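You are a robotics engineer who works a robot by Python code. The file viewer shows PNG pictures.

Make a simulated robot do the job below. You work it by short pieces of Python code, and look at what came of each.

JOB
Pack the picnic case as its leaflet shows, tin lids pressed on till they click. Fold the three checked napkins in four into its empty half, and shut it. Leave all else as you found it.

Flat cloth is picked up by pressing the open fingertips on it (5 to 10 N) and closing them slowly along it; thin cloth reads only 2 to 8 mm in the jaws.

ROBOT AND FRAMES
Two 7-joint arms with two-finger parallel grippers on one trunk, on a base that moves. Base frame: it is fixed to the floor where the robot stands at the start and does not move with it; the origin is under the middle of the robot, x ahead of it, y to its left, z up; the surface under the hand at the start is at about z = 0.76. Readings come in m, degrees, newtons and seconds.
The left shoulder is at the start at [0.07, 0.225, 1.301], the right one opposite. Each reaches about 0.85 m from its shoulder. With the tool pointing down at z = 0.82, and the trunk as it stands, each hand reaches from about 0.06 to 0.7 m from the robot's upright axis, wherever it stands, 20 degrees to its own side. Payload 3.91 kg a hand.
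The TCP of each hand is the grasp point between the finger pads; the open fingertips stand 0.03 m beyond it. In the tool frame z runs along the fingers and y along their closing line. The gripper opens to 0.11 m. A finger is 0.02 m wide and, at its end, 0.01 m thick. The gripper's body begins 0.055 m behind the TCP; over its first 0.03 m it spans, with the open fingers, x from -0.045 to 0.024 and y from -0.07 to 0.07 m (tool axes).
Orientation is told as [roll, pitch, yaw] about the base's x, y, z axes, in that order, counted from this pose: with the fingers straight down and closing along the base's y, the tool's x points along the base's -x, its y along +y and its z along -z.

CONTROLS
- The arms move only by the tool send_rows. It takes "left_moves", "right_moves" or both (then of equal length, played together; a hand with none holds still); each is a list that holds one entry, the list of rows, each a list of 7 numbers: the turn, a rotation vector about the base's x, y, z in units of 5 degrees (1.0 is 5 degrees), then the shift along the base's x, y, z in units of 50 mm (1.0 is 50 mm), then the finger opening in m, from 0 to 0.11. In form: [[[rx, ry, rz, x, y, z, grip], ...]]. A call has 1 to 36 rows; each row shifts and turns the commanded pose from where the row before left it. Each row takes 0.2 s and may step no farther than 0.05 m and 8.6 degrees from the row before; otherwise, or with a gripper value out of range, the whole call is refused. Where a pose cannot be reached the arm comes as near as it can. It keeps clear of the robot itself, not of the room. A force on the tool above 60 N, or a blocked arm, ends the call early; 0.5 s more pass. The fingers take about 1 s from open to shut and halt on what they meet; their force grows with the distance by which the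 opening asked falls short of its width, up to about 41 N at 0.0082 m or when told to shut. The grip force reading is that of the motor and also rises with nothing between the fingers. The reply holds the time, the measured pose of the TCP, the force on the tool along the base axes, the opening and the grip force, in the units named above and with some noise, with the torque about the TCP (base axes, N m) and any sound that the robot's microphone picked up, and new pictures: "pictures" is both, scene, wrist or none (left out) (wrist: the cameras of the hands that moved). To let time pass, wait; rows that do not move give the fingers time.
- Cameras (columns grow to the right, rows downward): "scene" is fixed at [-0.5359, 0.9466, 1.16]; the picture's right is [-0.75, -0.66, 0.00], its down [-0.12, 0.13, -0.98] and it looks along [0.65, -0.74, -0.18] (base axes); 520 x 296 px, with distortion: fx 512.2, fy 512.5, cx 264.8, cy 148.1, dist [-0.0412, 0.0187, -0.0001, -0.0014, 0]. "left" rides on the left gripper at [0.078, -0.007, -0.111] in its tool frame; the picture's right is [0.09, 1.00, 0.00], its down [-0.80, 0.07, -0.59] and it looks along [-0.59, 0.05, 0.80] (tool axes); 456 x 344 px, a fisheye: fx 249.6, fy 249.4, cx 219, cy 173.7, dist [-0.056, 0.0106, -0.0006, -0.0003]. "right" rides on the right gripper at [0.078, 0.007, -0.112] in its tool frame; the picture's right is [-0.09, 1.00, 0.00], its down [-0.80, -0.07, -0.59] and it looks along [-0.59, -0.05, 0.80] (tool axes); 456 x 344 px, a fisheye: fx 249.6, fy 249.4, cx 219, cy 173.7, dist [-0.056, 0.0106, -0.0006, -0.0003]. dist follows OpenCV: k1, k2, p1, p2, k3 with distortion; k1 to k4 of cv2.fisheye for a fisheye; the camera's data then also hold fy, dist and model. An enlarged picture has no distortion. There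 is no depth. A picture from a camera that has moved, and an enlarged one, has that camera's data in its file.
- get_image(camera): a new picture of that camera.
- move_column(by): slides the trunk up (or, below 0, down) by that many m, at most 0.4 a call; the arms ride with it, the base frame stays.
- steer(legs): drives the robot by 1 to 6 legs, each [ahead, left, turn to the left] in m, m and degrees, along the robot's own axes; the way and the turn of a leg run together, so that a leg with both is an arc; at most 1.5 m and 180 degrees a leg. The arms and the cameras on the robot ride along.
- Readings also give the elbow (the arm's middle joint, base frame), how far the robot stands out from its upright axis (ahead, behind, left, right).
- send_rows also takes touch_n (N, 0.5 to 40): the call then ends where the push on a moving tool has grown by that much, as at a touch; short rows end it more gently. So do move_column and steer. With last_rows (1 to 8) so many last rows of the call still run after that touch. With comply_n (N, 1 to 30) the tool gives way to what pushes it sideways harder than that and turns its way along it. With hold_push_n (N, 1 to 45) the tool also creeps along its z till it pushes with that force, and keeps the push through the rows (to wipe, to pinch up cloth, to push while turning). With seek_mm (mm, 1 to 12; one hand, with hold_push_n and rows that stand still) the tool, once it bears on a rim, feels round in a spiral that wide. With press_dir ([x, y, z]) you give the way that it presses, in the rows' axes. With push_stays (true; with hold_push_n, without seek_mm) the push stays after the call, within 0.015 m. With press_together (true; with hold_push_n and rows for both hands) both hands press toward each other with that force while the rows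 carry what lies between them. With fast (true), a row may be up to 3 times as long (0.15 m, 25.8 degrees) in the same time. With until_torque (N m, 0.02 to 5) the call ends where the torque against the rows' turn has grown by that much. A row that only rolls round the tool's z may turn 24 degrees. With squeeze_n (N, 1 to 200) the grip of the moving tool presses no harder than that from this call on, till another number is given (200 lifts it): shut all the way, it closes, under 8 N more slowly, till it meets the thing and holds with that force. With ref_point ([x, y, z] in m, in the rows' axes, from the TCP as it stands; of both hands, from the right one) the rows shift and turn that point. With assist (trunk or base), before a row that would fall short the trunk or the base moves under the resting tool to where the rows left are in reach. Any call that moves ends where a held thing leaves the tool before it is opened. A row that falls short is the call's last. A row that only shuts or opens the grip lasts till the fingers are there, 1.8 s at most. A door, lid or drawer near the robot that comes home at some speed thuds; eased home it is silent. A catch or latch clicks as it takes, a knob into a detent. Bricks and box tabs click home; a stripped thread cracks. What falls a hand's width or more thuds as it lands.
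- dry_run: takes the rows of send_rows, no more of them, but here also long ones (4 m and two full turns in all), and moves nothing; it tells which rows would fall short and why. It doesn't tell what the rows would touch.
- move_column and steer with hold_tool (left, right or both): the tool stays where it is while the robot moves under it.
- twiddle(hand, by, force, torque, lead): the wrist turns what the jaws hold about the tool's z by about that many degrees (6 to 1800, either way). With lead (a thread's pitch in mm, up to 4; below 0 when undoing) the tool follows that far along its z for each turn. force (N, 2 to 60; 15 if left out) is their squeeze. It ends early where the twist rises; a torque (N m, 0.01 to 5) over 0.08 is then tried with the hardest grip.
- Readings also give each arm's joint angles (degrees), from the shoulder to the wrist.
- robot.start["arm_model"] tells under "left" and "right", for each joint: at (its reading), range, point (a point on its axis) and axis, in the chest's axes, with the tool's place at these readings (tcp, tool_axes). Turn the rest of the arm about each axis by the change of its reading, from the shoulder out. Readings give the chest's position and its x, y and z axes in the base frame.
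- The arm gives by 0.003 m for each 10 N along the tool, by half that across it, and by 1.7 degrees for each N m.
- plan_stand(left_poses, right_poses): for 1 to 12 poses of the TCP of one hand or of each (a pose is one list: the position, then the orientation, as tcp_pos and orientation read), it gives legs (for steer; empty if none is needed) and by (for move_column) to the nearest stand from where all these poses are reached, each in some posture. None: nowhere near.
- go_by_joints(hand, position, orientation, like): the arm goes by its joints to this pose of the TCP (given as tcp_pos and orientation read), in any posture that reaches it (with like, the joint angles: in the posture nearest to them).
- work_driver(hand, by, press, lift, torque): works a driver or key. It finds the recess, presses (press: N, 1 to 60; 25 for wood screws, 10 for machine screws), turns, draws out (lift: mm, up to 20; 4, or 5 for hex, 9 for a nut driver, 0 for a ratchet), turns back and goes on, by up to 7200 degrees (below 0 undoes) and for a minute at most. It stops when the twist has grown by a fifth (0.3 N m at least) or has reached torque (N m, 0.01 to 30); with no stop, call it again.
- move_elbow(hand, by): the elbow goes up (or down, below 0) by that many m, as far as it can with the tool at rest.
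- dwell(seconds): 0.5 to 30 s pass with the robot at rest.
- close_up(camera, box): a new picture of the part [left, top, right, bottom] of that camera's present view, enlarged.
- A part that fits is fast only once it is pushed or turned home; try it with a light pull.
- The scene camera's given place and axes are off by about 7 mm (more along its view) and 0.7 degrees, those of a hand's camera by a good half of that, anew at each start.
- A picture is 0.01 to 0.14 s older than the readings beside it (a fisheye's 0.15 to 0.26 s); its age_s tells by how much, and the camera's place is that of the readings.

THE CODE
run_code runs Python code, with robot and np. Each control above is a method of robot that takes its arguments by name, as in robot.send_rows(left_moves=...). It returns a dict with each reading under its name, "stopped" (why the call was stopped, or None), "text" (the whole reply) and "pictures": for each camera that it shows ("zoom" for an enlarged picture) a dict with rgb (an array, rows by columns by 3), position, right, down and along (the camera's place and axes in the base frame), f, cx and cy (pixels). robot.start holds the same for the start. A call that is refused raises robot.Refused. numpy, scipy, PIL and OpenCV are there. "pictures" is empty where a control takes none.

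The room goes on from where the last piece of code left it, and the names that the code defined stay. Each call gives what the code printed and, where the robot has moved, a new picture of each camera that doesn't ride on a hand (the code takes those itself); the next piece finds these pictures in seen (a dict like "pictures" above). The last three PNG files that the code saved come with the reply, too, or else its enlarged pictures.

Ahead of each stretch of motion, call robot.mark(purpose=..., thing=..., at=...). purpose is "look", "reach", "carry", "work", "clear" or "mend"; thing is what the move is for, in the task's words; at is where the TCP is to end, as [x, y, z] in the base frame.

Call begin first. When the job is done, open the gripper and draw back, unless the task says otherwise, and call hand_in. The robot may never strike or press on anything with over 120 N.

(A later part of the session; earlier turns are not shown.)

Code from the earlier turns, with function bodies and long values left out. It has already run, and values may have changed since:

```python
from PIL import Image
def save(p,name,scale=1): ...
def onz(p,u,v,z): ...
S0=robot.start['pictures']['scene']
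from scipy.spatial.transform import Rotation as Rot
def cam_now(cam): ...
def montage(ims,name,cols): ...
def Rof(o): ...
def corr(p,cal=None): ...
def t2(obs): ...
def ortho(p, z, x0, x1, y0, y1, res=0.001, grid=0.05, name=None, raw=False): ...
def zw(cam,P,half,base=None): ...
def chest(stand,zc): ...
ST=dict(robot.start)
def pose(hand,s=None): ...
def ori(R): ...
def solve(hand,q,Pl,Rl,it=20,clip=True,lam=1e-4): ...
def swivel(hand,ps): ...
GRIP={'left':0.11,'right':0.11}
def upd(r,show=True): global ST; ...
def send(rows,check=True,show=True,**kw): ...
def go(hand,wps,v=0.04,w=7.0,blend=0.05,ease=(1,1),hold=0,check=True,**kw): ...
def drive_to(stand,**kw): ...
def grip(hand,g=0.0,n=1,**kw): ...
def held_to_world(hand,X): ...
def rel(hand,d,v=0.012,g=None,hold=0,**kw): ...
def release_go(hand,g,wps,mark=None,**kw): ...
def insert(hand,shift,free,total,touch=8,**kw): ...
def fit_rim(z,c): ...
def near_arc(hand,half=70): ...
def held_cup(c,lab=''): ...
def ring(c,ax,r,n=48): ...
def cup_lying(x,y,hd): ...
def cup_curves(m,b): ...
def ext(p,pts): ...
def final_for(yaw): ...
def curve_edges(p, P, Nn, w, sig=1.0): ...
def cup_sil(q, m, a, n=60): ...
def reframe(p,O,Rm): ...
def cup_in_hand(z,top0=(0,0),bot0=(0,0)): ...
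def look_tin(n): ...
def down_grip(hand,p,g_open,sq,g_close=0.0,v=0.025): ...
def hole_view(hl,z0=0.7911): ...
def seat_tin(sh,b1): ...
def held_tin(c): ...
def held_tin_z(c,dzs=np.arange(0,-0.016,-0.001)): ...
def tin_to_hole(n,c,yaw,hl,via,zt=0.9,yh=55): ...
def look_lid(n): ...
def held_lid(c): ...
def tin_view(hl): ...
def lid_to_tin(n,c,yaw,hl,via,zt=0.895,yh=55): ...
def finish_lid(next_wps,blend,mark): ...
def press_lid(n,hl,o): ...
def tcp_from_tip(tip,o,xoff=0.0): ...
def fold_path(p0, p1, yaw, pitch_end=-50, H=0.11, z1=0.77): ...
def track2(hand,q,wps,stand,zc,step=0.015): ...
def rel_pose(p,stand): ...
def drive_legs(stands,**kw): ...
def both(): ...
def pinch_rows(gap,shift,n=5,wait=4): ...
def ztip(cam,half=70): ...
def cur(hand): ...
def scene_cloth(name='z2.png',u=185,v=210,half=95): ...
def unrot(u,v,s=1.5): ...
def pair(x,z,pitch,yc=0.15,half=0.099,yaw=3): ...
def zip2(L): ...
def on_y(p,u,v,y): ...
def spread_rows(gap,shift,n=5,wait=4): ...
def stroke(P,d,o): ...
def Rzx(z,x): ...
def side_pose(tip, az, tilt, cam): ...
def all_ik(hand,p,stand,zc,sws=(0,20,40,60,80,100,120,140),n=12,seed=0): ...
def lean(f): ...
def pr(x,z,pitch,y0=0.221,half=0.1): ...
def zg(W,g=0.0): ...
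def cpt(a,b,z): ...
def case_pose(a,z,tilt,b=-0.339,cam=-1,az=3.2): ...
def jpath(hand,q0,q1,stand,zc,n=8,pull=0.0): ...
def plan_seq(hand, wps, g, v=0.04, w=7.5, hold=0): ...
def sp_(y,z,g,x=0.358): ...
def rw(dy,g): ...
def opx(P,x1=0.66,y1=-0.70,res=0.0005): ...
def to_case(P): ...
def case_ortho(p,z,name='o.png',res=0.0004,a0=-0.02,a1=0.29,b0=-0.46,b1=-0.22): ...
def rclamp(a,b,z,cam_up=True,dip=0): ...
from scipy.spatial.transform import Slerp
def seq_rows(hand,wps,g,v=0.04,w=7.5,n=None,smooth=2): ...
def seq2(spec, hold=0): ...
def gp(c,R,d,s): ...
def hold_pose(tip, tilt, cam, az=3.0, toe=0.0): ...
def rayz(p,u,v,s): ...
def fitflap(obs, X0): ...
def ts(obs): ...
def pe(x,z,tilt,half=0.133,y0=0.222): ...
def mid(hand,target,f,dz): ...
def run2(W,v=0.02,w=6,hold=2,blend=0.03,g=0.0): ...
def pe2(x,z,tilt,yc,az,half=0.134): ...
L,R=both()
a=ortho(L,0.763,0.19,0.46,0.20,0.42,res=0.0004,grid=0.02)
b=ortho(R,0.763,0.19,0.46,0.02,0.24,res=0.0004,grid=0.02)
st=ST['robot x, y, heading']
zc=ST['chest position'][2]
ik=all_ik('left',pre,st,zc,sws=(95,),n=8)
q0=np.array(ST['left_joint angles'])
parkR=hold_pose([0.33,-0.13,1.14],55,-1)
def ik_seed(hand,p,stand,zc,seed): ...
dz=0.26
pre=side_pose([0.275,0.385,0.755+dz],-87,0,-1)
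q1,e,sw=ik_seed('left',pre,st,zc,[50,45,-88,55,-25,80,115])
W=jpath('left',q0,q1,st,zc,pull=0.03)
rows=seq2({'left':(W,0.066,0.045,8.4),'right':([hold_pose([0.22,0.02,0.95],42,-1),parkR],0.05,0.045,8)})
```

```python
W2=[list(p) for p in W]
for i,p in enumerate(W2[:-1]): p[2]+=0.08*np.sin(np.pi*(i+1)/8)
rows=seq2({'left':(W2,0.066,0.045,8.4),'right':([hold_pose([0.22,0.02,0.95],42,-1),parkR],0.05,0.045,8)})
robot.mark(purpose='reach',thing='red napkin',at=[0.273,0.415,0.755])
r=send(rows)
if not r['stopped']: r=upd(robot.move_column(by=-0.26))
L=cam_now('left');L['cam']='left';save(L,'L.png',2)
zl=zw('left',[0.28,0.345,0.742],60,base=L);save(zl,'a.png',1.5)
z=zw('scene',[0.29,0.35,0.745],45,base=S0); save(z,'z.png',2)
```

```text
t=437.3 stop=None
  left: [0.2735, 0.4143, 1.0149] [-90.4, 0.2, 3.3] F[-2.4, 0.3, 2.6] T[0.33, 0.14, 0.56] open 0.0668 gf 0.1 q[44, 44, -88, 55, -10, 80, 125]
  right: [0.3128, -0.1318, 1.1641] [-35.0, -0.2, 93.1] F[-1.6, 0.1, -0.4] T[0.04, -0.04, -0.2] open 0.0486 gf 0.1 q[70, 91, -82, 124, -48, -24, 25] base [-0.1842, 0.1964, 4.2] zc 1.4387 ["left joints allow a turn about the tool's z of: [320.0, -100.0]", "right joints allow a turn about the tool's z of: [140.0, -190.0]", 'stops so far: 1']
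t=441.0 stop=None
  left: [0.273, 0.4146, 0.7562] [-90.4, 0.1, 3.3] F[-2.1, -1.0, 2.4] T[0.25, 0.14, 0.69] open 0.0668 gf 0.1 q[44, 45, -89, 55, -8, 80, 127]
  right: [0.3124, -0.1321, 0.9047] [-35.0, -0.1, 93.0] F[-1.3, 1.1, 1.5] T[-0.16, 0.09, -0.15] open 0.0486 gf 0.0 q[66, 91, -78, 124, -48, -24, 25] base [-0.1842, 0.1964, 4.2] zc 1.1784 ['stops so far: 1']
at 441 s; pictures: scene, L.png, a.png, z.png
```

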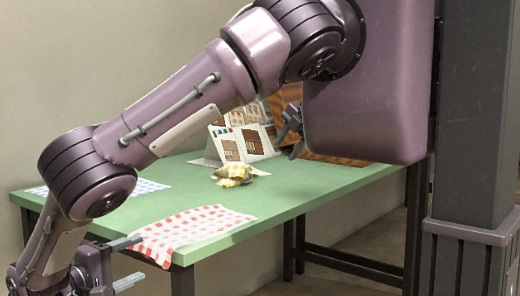

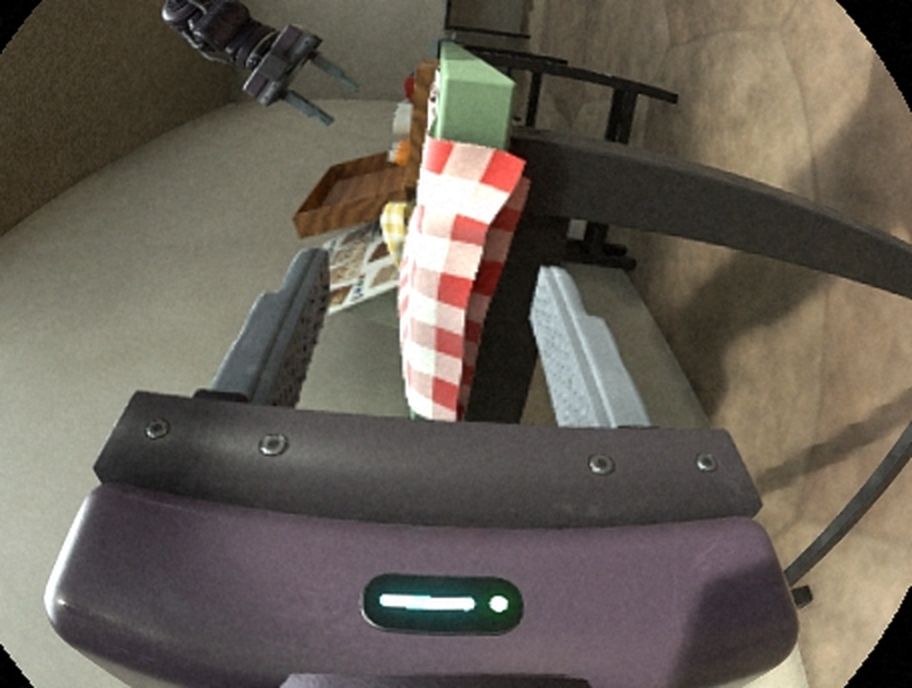

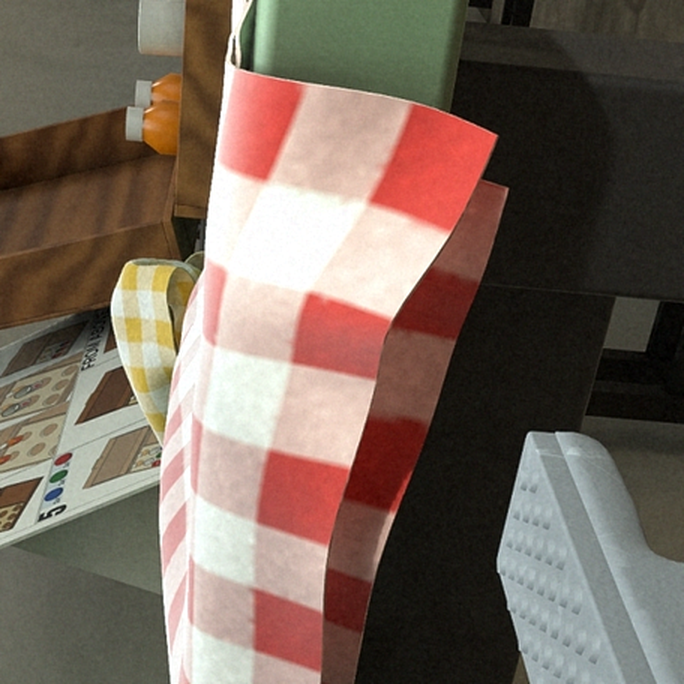

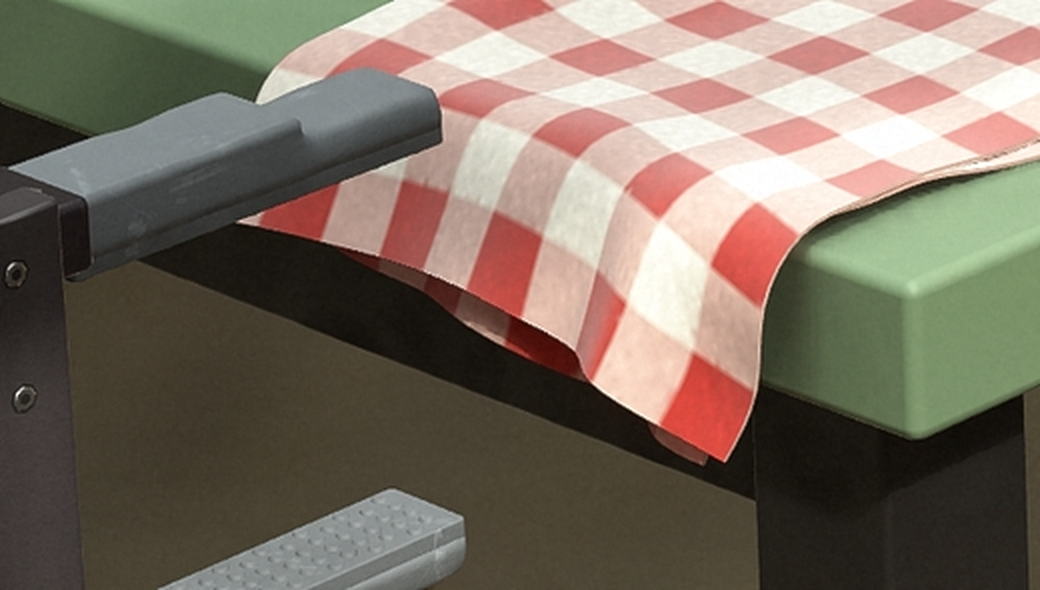

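```python
for n_,a_,b_ in[('top c',(497,137),(725,461)),('low c',(508,187),(705,464)),('low3',(430,425),(582,378)),('low4',(392,512),(510,345)),('low5',(372,585),(452,316)),('top2',(392,318),(592,382)),('top3',(375,380),(574,350)),('top4',(350,470),(520,320)),('table corner low',(457,0),(915,437))]:
    print(n_,ts([(zl,1.5,*a_),(z,2,*b_)]))
print(t2([(L,513,86),(z,915,437)]),t2([(L,444,82),(z,910,292)]))
```

```text
top c (array([0.2424, 0.3448, 0.7251]), array([0.0006, 0.0006]))
low c (array([0.2494, 0.3437, 0.722 ]), array([0.0007, 0.0007]))
low3 (array([0.2909, 0.3386, 0.7248]), array([0.0004, 0.0004]))
low4 (array([0.305 , 0.3437, 0.7291]), array([0.0002, 0.0002]))
low5 (array([0.32  , 0.3451, 0.7307]), array([0.0006, 0.0006]))
top2 (array([0.2654, 0.3551, 0.7366]), array([0.0006, 0.0006]))
top3 (array([0.2786, 0.3488, 0.7368]), array([0.0007, 0.0007]))
top4 (array([0.2948, 0.3485, 0.7381]), array([0.0004, 0.0004]))
table corner low (array([0.231 , 0.313 , 0.7258]), array([0.0031, 0.0031]))
(array([0.216 , 0.3243, 0.7308]), array([0.0001, 0.0001])) (array([0.2176, 0.3232, 0.7573]), array([0.0005, 0.0005]))
at 441 s; pictures: none, as the robot has not moved
```

```python
SHOW=['left']
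def fg(ytip,zface,g,x=0.273): return side_pose([x-(ytip-0.34)*0.052,ytip,zface+g/2],-87,0,-1)+[g]
r=go('left',[fg(0.35,0.715,0.062),fg(0.323,0.715,0.062),fg(0.323,0.7255,0.062)],v=0.012,blend=0.006,hold=1)
a=ztip('left',75)
r=go('left',[fg(0.336,0.726,0.062),fg(0.344,0.7325,0.062),fg(0.349,0.741,0.062)],v=0.006,blend=0.004,hold=1)
b=ztip('left',75)
save(a,'a.png',1.5);save(b,'b.png',1.5)
z=zw('scene',[0.29,0.35,0.745],45,base=S0); save(z,'z.png',2)
```

```text
t=442.9 stop=None
  left: [0.2727, 0.3519, 0.7551] [-90.0, -0.1, 2.8] F[-1.6, -1.5, 1.7] T[0.16, 0.14, 0.36] open 0.0637 gf 0.0 q[43, 42, -88, 62, -9, 72, 126] base [-0.1842, 0.1964, 4.2] zc 1.1784 ["left joints allow a turn about the tool's z of: [360.0, -110.0]", 'stops so far: 1']
t=444.8 stop=None
  left: [0.2705, 0.3798, 0.7725] [-90.0, -0.1, 2.8] F[-1.8, -0.2, 1.7] T[0.13, 0.15, 0.4] open 0.0637 gf 0.1 q[44, 47, -87, 64, -11, 73, 126] base [-0.1842, 0.1964, 4.2] zc 1.1784 ["left joints allow a turn about the tool's z of: [360.0, -100.0]", 'stops so far: 1']
at 445 s; pictures: scene, a.png, b.png, z.png
```

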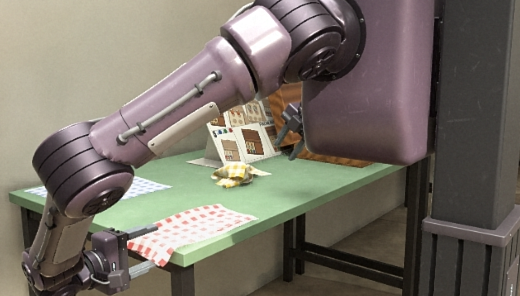

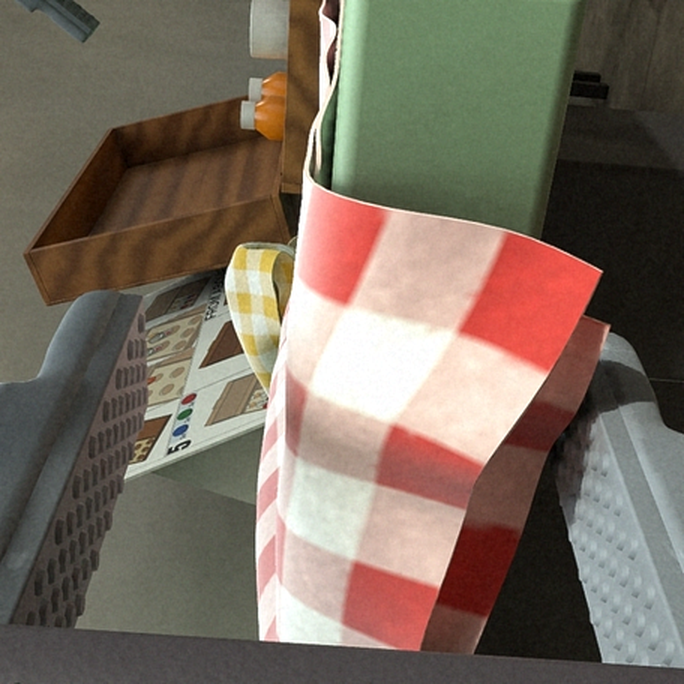

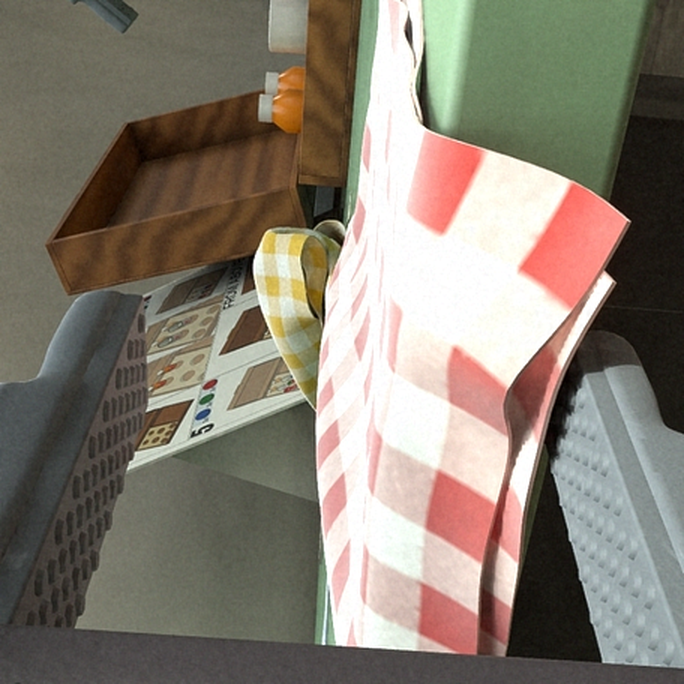

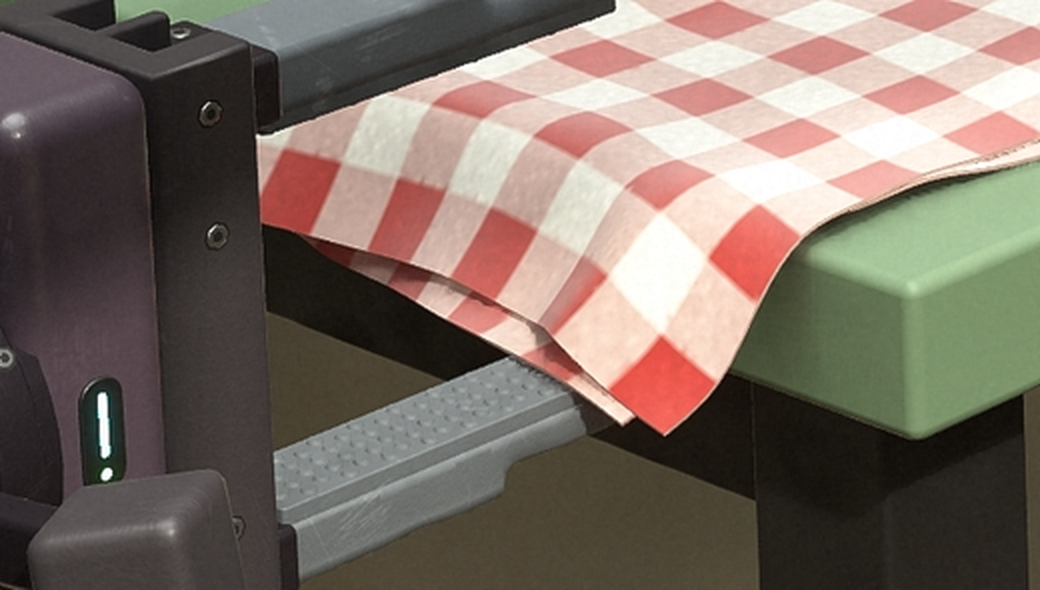

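```python
r=go('left',[fg(0.349,0.749,0.05),fg(0.345,0.755,0.035),fg(0.339,0.757,0.016)],v=0.005,blend=0.004,hold=2)
b=ztip('left',75);save(b,'b.png',1.5)
z=zw('scene',[0.29,0.35,0.755],45,base=S0); save(z,'z.png',2)
```

```text
t=446.3 stop=None
  left: [0.2717, 0.3683, 0.7646] [-90.0, 0.0, 3.2] F[-2.4, 0.5, 2.6] T[0.26, 0.17, 0.67] open 0.0159 gf 0.0 q[43, 45, -86, 63, -10, 72, 126] base [-0.1842, 0.1964, 4.2] zc 1.1784 ["left joints allow a turn about the tool's z of: [360.0, -110.0]", 'stops so far: 1']
at 446 s; pictures: scene, b.png, z.png
```

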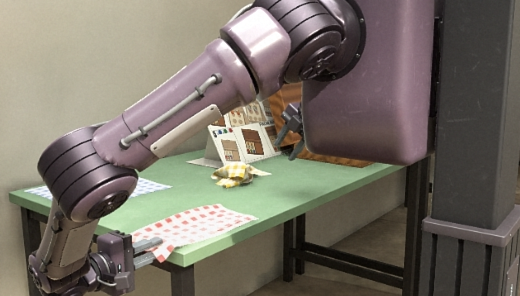

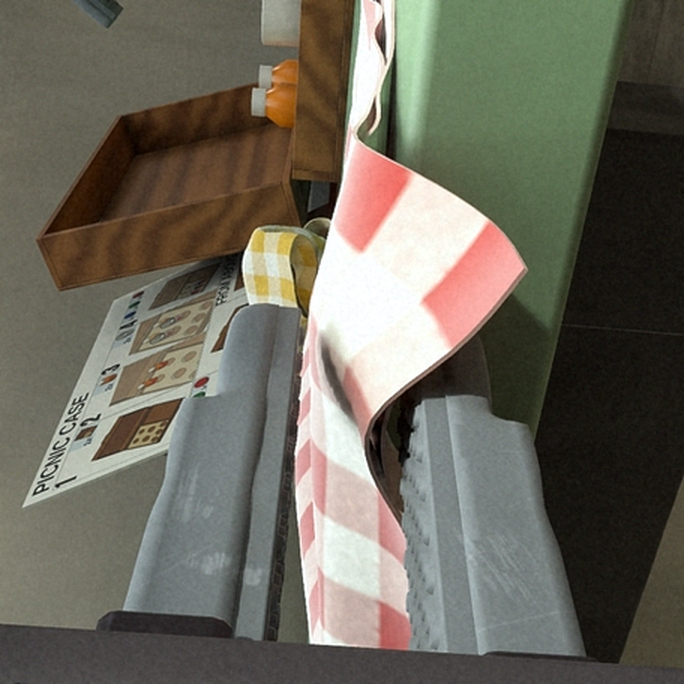

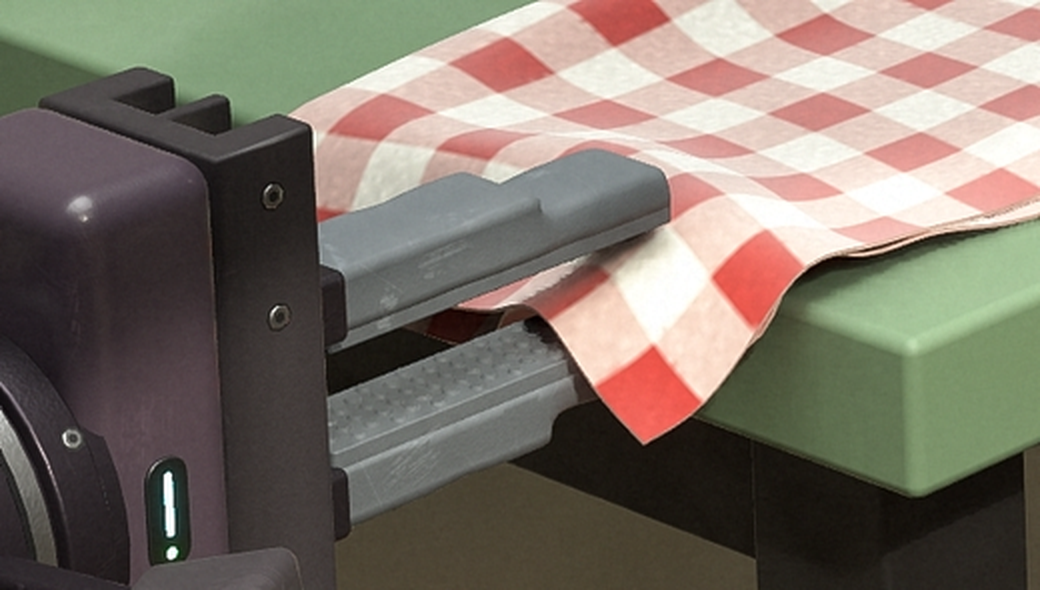

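```python
r=grip('left',0.0,n=2)
robot.mark(purpose='carry',thing='red napkin',at=[0.32,0.30,1.18])
W=[side_pose([0.273,0.334,0.808],-87,6,-1),side_pose([0.285,0.275,0.895],-87,32,-1)]
r=send({'left':seq_rows('left',W,0.0,v=0.022,w=6)})
r=upd(robot.move_column(by=0.185))
W=[side_pose([0.305,0.27,1.13],-87,72,-1),hold_pose([0.33,0.29,1.15],92,1,az=45),hold_pose([0.34,0.30,1.155],86,1,az=4)]
print([np.round(Rof(p[3:])[:,0],2) for p in W])
print(track2('left',np.array(ST['left_joint angles']),W,ST['robot x, y, heading'],ST['chest position'][2]))
r=send({'left':seq_rows('left',W,0.0,v=0.03,w=7)+[[0,0,0,0,0,0,0.0]]*3})
z=zw('scene',[0.33,0.26,1.0],160,base=S0);save(z,'z.png',2)
L=cam_now('left');L['cam']='left';save(L,'L.png',2)
```

```text
t=447.3 stop=None
  left: [0.2715, 0.3686, 0.7651] [-89.9, 0.1, 3.2] F[-2.3, 0.4, 2.4] T[0.23, 0.16, 0.66] open 0.0021 gf 41.1 q[43, 45, -86, 64, -10, 72, 126] base [-0.1842, 0.1964, 4.2] zc 1.1784 ["left joints allow a turn about the tool's z of: [360.0, -110.0]", 'stops so far: 1']
t=449.8 stop=None
  left: [0.2835, 0.3006, 0.9113] [-58.3, -0.2, 3.0] F[-1.0, -0.6, 0.9] T[0.12, 0.14, 0.33] open 0.0021 gf 41.0 q[73, 57, -89, 103, -37, 30, 140] base [-0.1842, 0.1964, 4.2] zc 1.1782 ["left joints allow a turn about the tool's z of: [330.0, -40.0]", 'stops so far: 1']
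t=452.8 stop=None
  left: [0.2846, 0.3005, 1.0951] [-58.3, -0.1, 3.0] F[-1.6, -0.4, 1.1] T[0.03, 0.01, 0.37] open 0.0021 gf 41.1 q[73, 57, -90, 103, -36, 30, 140] base [-0.1842, 0.1964, 4.2] zc 1.3626 ['stops so far: 1']
[array([-1.  , -0.05,  0.  ]), array([-0.71,  0.71,  0.  ]), array([-0.07,  1.  ,  0.  ])]
(array([ 116.1792,   16.3393, -111.9971,   85.8579,  -76.353 ,   22.4556,
         67.8437]), 0, 2, (1, np.int64(5)), 15)
t=459.2 stop=None
  left: [0.3373, 0.3004, 1.1857] [4.0, 0.0, -86.2] F[-0.3, 0.1, -1.1] T[0.05, -0.25, 0.09] open 0.0021 gf 40.6 q[125, 15, -122, 90, -66, 29, 73] base [-0.1842, 0.1964, 4.2] zc 1.3619 ["left joints allow a turn about the tool's z of: [260.0, -100.0]", 'stops so far: 1']
at 460 s; pictures: scene, z.png, L.png
```

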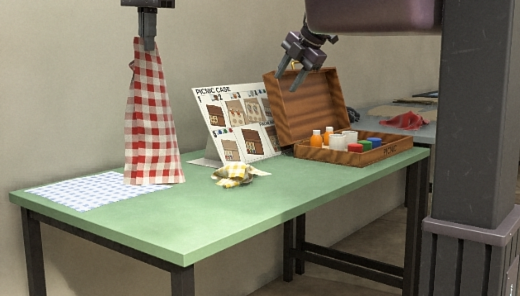

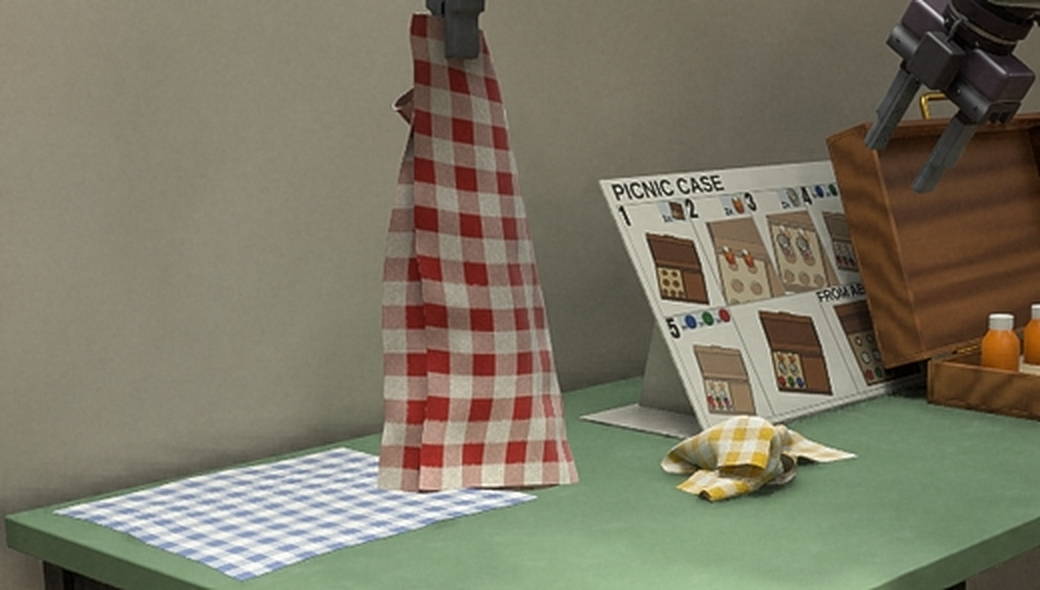

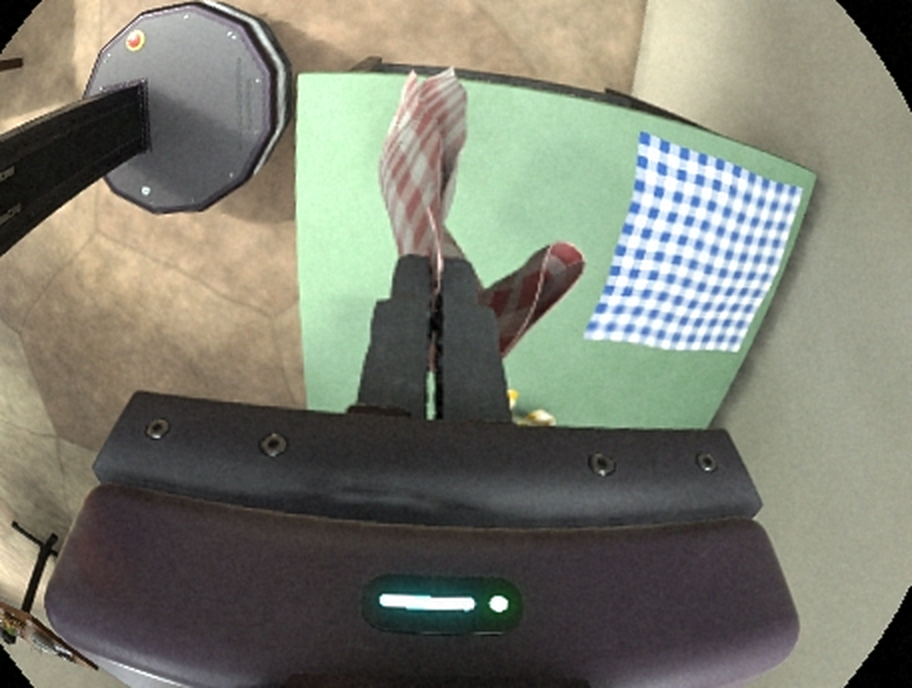

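```python
P0,e=t2([(L,565,255),(z,402,100)]);print(P0,e)
zl=zw('left',P0,50,base=L);save(zl,'a.png',1.5)
z2=zw('scene',P0+[0,0,0.01],55,base=S0);save(z2,'z2.png',2)
R=cam_now('right');R['cam']='right';save(R,'R.png',2)
```

```text
[0.3927 0.3052 1.1282] [0.001 0.001]
at 460 s; pictures: a.png, z2.png, R.png
```

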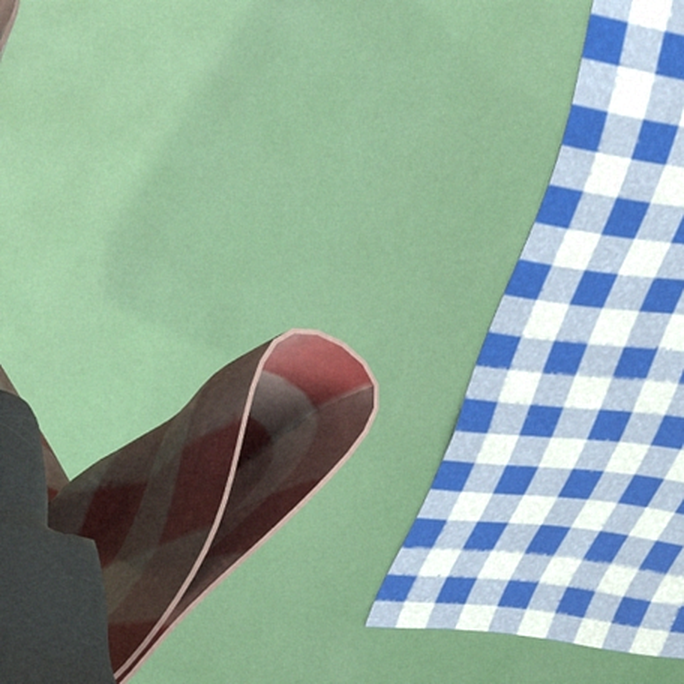

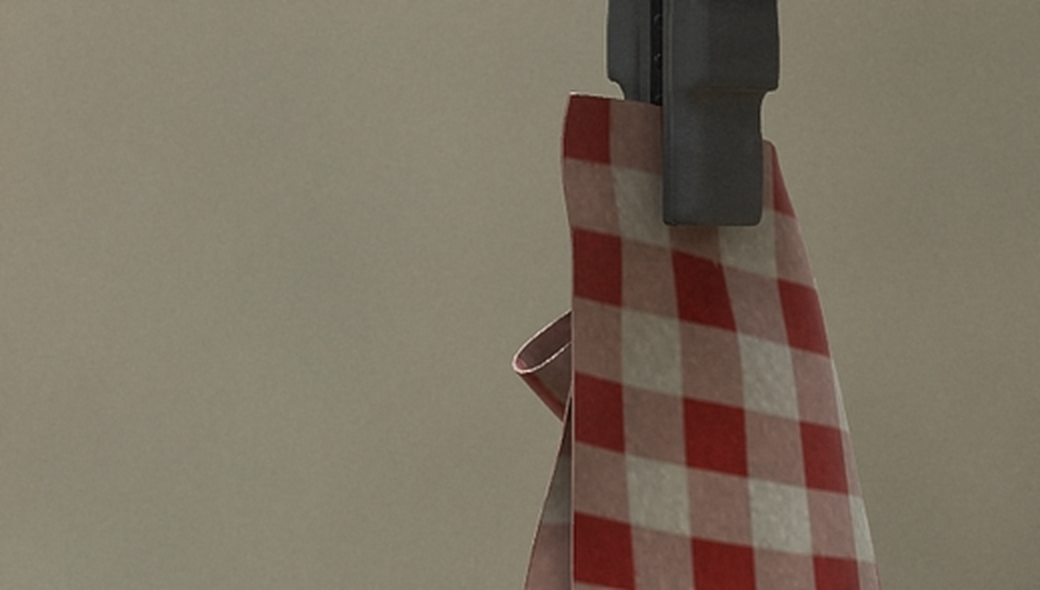

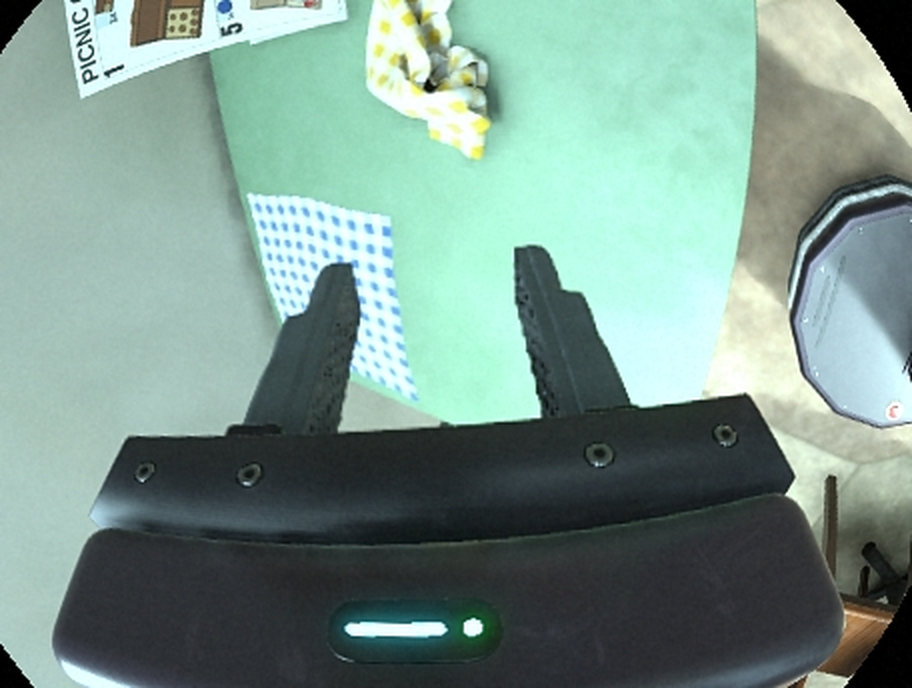

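```python
Pa=onz(corr(zl),118/1.5,680/1.5,1.152);print(Pa,(P0-Pa)/np.linalg.norm(P0-Pa),np.linalg.norm(P0-Pa))
Pl,Rl=pose('left');tip0=Pl+Rl[:,2]*0.03;tip1=np.array([0.41,0.27,1.12]);yaw=-138;Mz=Rot.from_euler('z',yaw,degrees=True).as_matrix()
Xn=tip1+Mz@(P0-tip0);print(Xn,Mz@(P0-Pa))
RL=Mz@Rl;wl=[list(tip1-RL[:,2]*0.03)+list(ori(RL))]
RA=Rzx([0,np.cos(np.radians(28)),-np.sin(np.radians(28))],[0,0,-1]);wr=[gp(Xn,RA,-0.075,0.0)]
st=ST['robot x, y, heading'];zc=ST['chest position'][2]
print(track2('left',np.array(ST['left_joint angles']),wl,st,zc),track2('right',np.array(ST['right_joint angles']),wr+[gp(Xn,RA,0.025,0.0)],st,zc))
rows=seq2({'left':(wl,0.0,0.02,8),'right':(wr,0.06,0.035,7)},hold=3)
print(len(rows['left']),robot.dry_run(left_moves=[rows['left']],right_moves=[rows['right']])['text'])
```

```text
[0.3714 0.271  1.152 ] [ 0.455   0.7309 -0.5087] 0.04676148289785247
[0.3735 0.2309 1.0924] [ 0.0071 -0.0396 -0.0238]
(array([ 119.4971,   -6.6566, -146.    ,   62.3572,  -41.9746,   55.2274,
        -60.4338]), 0, 999, 0, -7) (array([ 58.4827,  37.2986, -64.9374,  81.2546, -50.0141,  23.0515,
        42.1328]), 0, 29, (1, np.int64(5)), 37)
23 every row is in reach
at 460 s; pictures: scene
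```

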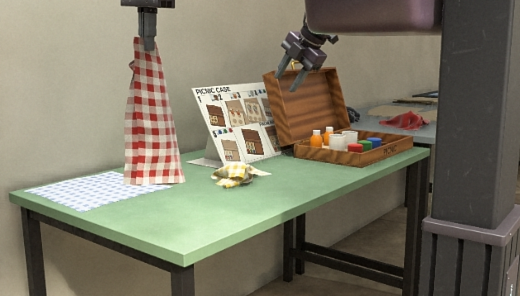

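```python
tip1=np.array([0.375,0.29,1.12]);Xn=tip1+Mz@(P0-tip0)
wl=[list(tip1-RL[:,2]*0.03)+list(ori(RL))];wr=[gp(Xn,RA,-0.07,0.0)]
robot.mark(purpose='reach',thing='red napkin',at=[float(v) for v in Xn])
SHOW=['left','right']
r=send(seq2({'left':(wl,0.0,0.02,8),'right':(wr,0.06,0.035,7)},hold=3))
L,R=both()
zr=zw('right',Xn,60,base=R);save(zr,'R.png',1.5)
z2=zw('scene',Xn,70,base=S0);save(z2,'z2.png',2)
zl=zw('left',Xn,50,base=L);save(zl,'a.png',1.5)
```

```text
t=464.9 stop=None
  left: [0.3777, 0.2915, 1.1489] [4.3, 0.0, 136.1] F[-1.1, 1.5, -0.9] T[-0.14, -0.06, 0.04] open 0.0021 gf 40.7 q[119, 6, -131, 74, -60, 42, -70]
  right: [0.3384, 0.1639, 1.14] [0.3, -61.9, 90.1] F[-1.0, -1.7, -1.3] T[0.23, 0.08, 0.05] open 0.0588 gf 0.1 q[58, 52, -60, 97, -52, 26, 48] base [-0.1842, 0.1964, 4.2] zc 1.3623 ["left joints allow a turn about the tool's z of: [110.0, -250.0]", "right joints allow a turn about the tool's z of: [130.0, -250.0]", 'stops so far: 1']
at 466 s; pictures: scene, R.png, z2.png, a.png
```

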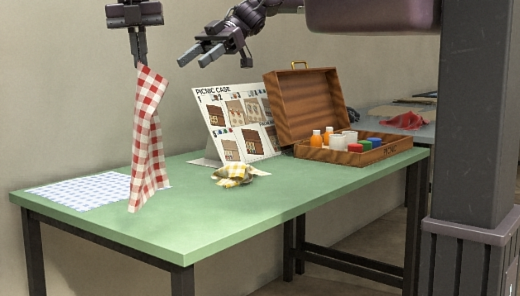

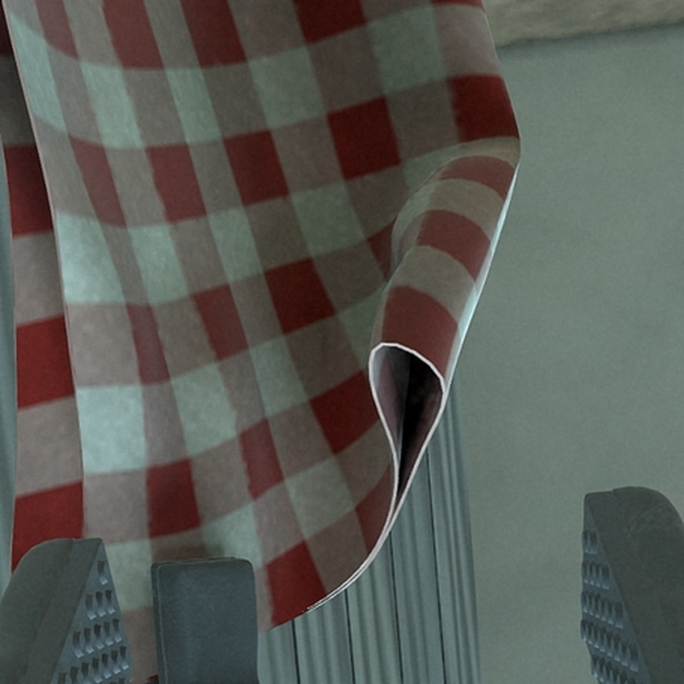

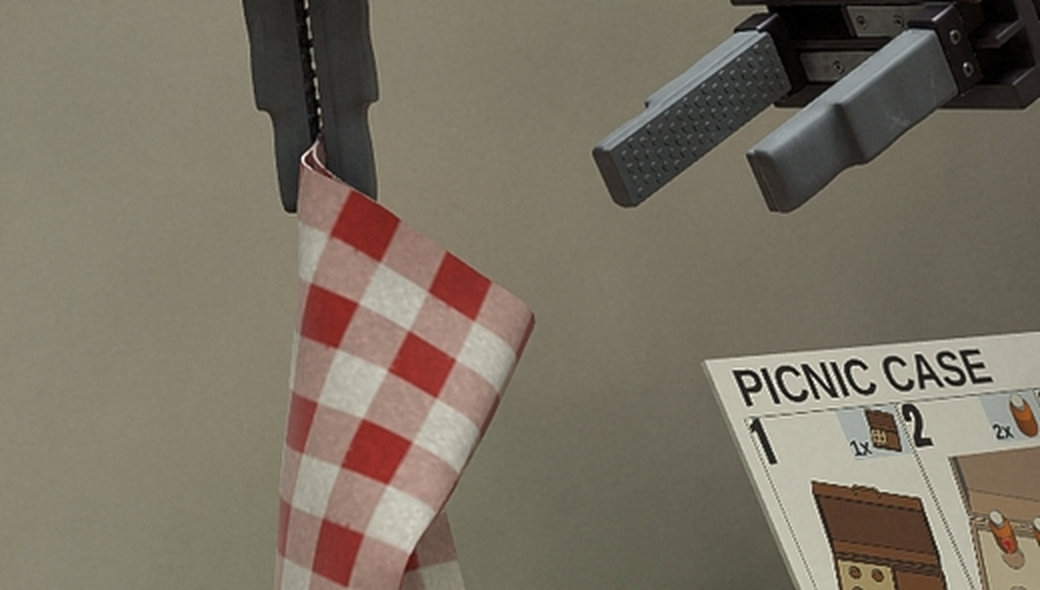

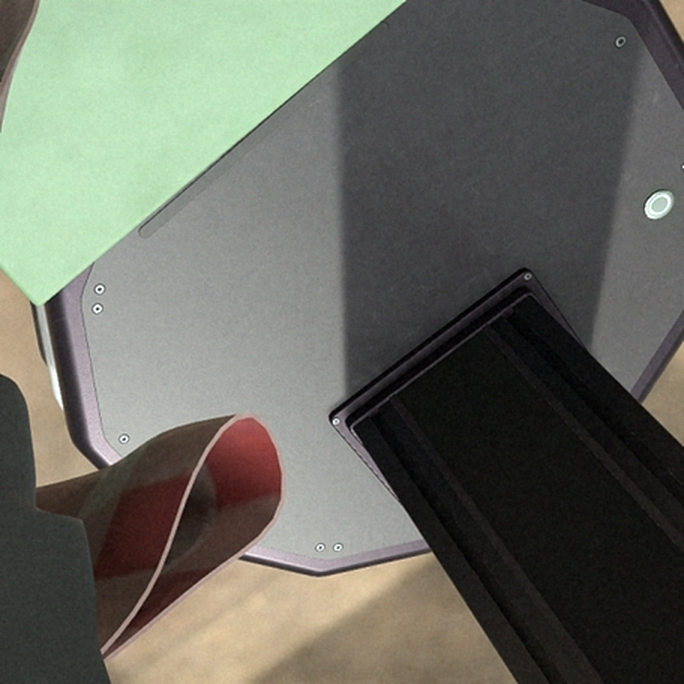

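```python
Pc,e=ts([(zr,1.5,405,347),(z2,2,535,318),(zl,1.5,265,430)]);print(Pc,e)
Pt,e=ts([(zr,1.5,400,512),(z2,2,400,220)]);print(Pt,e)
Pf,e=ts([(zr,1.5,465,175),(z2,2,460,478)]);print(Pf,e)
et=(Pt-Pc)/np.linalg.norm(Pt-Pc);es=(Pf-Pc)/np.linalg.norm(Pf-Pc);print(et,es,et@es,np.linalg.norm(Pt-Pc),np.linalg.norm(Pf-Pc),np.cross(et,es))
```

```text
[0.3285 0.2583 1.0866] [0.0013 0.0027 0.0026]
[0.3308 0.2993 1.1151] [0.0022 0.0022]
[0.3121 0.2968 1.047 ] [0.0006 0.0006]
[0.0476 0.8193 0.5714] [-0.2843  0.6681 -0.6876] 0.1409896340980175 0.049942142429003716 0.05753989956681815 [-0.9451 -0.1297  0.2648]
at 466 s; pictures: none, as the robot has not moved
```

```python
es_=es-et*(et@es);es_/=np.linalg.norm(es_);k=np.radians(24)
RA=Rzx(es_*np.cos(k)+et*np.sin(k),-et);tipA=Pc+es_*0.024+et*0.024
def at_tip(tip,R,back=0.0): return list(tip-R[:,2]*(0.03+back))+list(ori(R))
print(np.round(RA,2),tipA)
r=send({'right':seq_rows('right',[at_tip(tipA,RA,0.06),at_tip(tipA,RA,0.035)],0.044,v=0.016,w=5)+[[0,0,0,0,0,0,0.044]]})
a=ztip('right',70)
r=send({'right':seq_rows('right',[at_tip(tipA,RA)],0.044,v=0.014)+[[0,0,0,0,0,0,0.044]]})
b=ztip('right',70)
save(a,'a.png',1.3);save(b,'b.png',1.3)
z2=zw('scene',Xn,70,base=S0);save(z2,'z2.png',2)
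```

```text
[[-0.16 -0.95 -0.25]
 [-0.52 -0.13  0.84]
 [-0.84  0.27 -0.48]] [0.3226 0.2914 1.0816]
t=467.4 stop=None
  left: [0.3777, 0.292, 1.1491] [4.3, 0.0, 136.1] F[-1.0, 1.4, -0.8] T[-0.12, 0.0, 0.07] open 0.0021 gf 41.2 q[119, 6, -131, 74, -60, 41, -70]
  right: [0.3385, 0.2373, 1.1131] [29.3, -56.6, 72.4] F[-0.7, -3.3, -1.0] T[0.31, 0.13, -0.15] open 0.0442 gf 0.0 q[65, 33, -68, 78, -63, 32, 50] base [-0.1842, 0.1964, 4.2] zc 1.3623 ["right joints allow a turn about the tool's z of: [130.0, -280.0]", 'stops so far: 1']
t=469.3 stop=None
  left: [0.3778, 0.2921, 1.1489] [4.3, 0.0, 136.1] F[-1.0, 1.5, -0.9] T[-0.12, 0.0, 0.07] open 0.0021 gf 41.2 q[119, 6, -131, 74, -60, 41, -70]
  right: [0.3302, 0.2658, 1.095] [28.9, -57.1, 73.2] F[-2.4, -1.1, 0.3] T[-0.07, -0.04, 0.0] open 0.0442 gf 0.0 q[63, 29, -69, 76, -60, 30, 50] base [-0.1842, 0.1964, 4.2] zc 1.3623 ["right joints allow a turn about the tool's z of: [130.0, -280.0]", 'stops so far: 1']
at 469 s; pictures: scene, a.png, b.png, z2.png
```

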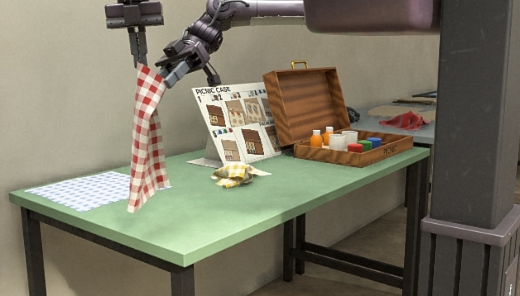

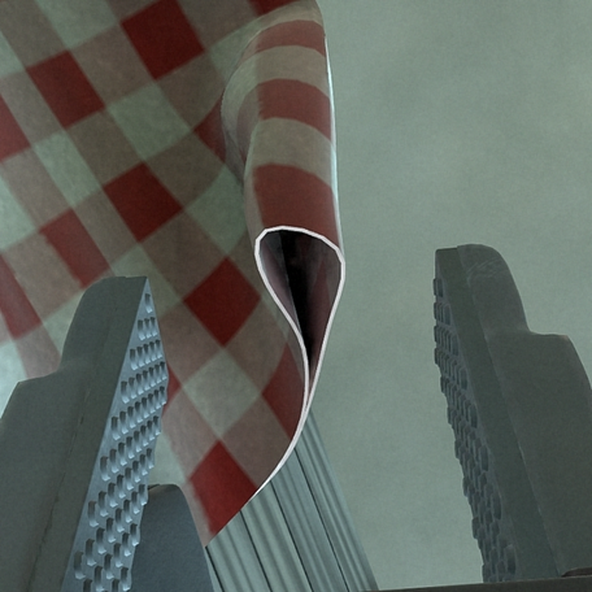

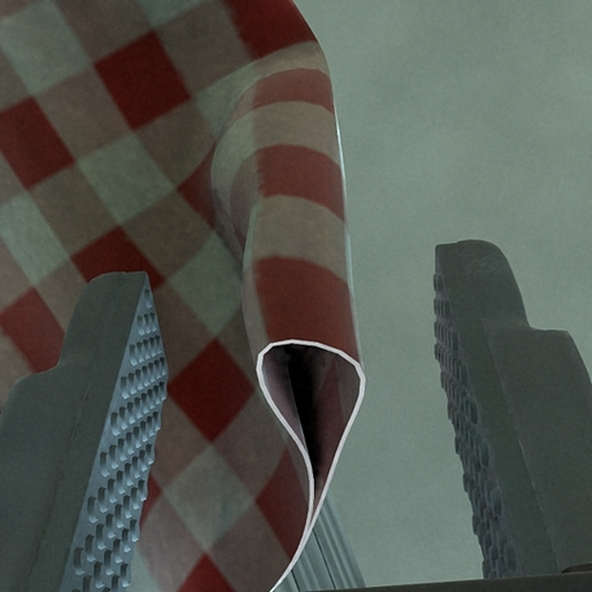

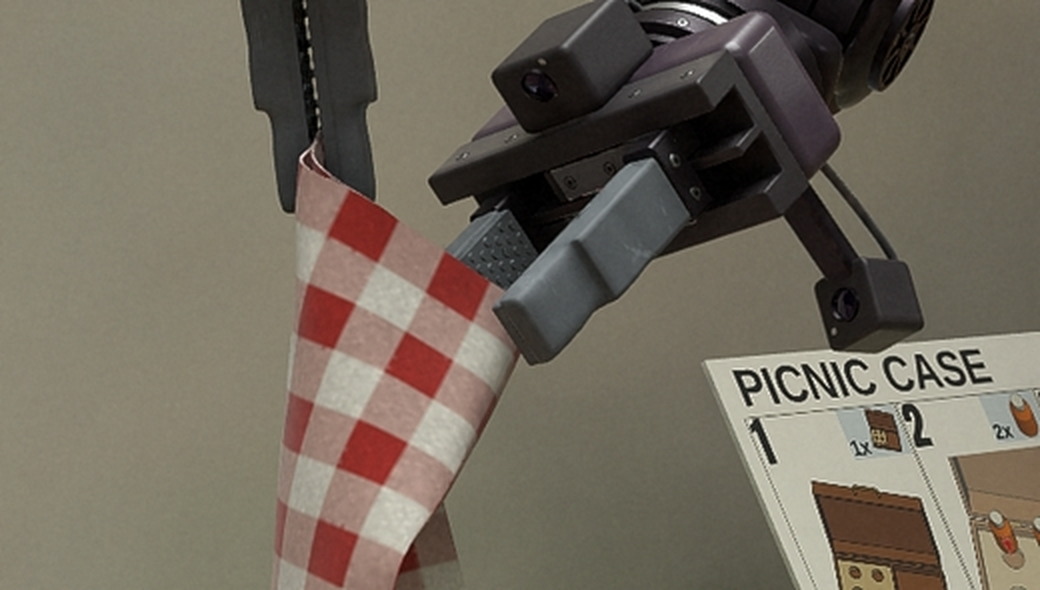

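```python
r=grip('right',0.0,n=2)
Pl,Rl=pose('left');tl0=Pl+Rl[:,2]*0.03;Pr,Rr=pose('right');tr0=Pr+Rr[:,2]*0.03
tl1=np.array([0.345,0.29,1.145]);SEP=0.081
pl=hold_pose(tl1,84,1,az=4);pr_=hold_pose(tl1+SEP*np.array([np.sin(np.radians(4)),-np.cos(np.radians(4)),0]),84,-1,az=4,toe=-24)
d0=tr0-tl0;az0=np.degrees(np.arctan2(d0[1],d0[0]))%360;r0=np.hypot(d0[0],d0[1]);print(az0,r0,d0[2])
SL=Slerp([0,1],Rot.from_matrix([Rl,Rof(pl[3:])]));SR=Slerp([0,1],Rot.from_matrix([Rr,Rof(pr_[3:])]))
WL=[];WR=[]
for f in np.linspace(0,1,7)[1:]:
    tl=tl0+(tl1-tl0)*f;az=np.radians(az0+(274-az0)*f);rr=r0+(SEP-r0)*f
    tr=tl+[rr*np.cos(az),rr*np.sin(az),d0[2]*(1-f**1.5)]
    WL.append(at_tip(tl,SL([f]).as_matrix()[0]));WR.append(at_tip(tr,SR([f**2]).as_matrix()[0]))
def sync_rows(spec,n,g=None,hold=0):
    # same path parameter for both hands (waypoint index), eased
    sp=np.ones(n);sp[0]=.4;sp[1]=.8;sp[-1]=.3;sp[-2]=.65;out={}
    for h_,wps in spec.items():
        P0_,R0_=pose(h_);Ps=np.array([P0_]+[p[:3] for p in wps]);Rs=[R0_]+[Rof(p[3:6]) for p in wps];S=np.arange(len(Ps))
        ss=np.minimum(np.r_[0,np.cumsum(sp)/sp.sum()*S[-1]],S[-1]);X=np.stack([np.interp(ss,S,Ps[:,k]) for k in range(3)],1);Rq=Slerp(S,Rot.from_matrix(Rs))(ss);gg=GRIP[h_] if g is None else g
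        out[h_]=[[float(t) for t in list(np.degrees((Rq[i+1]*Rq[i].inv()).as_rotvec())/5)+list((X[i+1]-X[i])/0.05)+[gg]] for i in range(n)]+[[0,0,0,0,0,0,float(gg)]]*hold
    return out
rows=sync_rows({'left':WL,'right':WR},22,hold=2)
robot.mark(purpose='carry',thing='red napkin',at=[float(v) for v in pl[:3]])
r=send(rows)
L,R=both();montage([Image.fromarray(L['rgb']),Image.fromarray(R['rgb'])],'m.png',2)
z=zw('scene',[0.34,0.25,1.02],170,base=S0);save(z,'z.png',2)
```

```text
t=470.4 stop=None
  left: [0.3777, 0.2921, 1.1489] [4.3, 0.0, 136.1] F[-1.1, 1.5, -0.9] T[-0.12, -0.01, 0.07] open 0.0021 gf 41.2 q[119, 6, -131, 74, -60, 41, -70]
  right: [0.3304, 0.2656, 1.0956] [29.3, -57.1, 72.9] F[-2.1, -2.5, 1.0] T[-0.06, -0.04, -0.06] open 0.0021 gf 41.0 q[64, 29, -69, 76, -60, 30, 50] base [-0.1842, 0.1964, 4.2] zc 1.3623 ["right joints allow a turn about the tool's z of: [130.0, -280.0]", 'stops so far: 1']
179.53481312835908 0.05331554677225333 -0.03759501841541257
t=476.4 stop=None
  left: [0.3416, 0.2893, 1.1753] [6.0, 0.0, -86.0] F[-0.9, 0.1, 0.8] T[-0.03, -0.05, -0.08] open 0.0021 gf 41.8 q[118, 16, -114, 89, -73, 21, 71]
  right: [0.3489, 0.197, 1.1721] [-6.9, -23.8, 96.7] F[-0.9, 0.1, 0.8] T[-0.17, 0.03, -0.28] open 0.0021 gf 40.6 q[95, 34, -87, 94, -72, 10, 62] base [-0.1842, 0.1964, 4.2] zc 1.361 ["left joints allow a turn about the tool's z of: [260.0, -100.0]", "right joints allow a turn about the tool's z of: [110.0, -260.0]", 'stops so far: 1']
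at 477 s; pictures: scene, m.png, z.png
```

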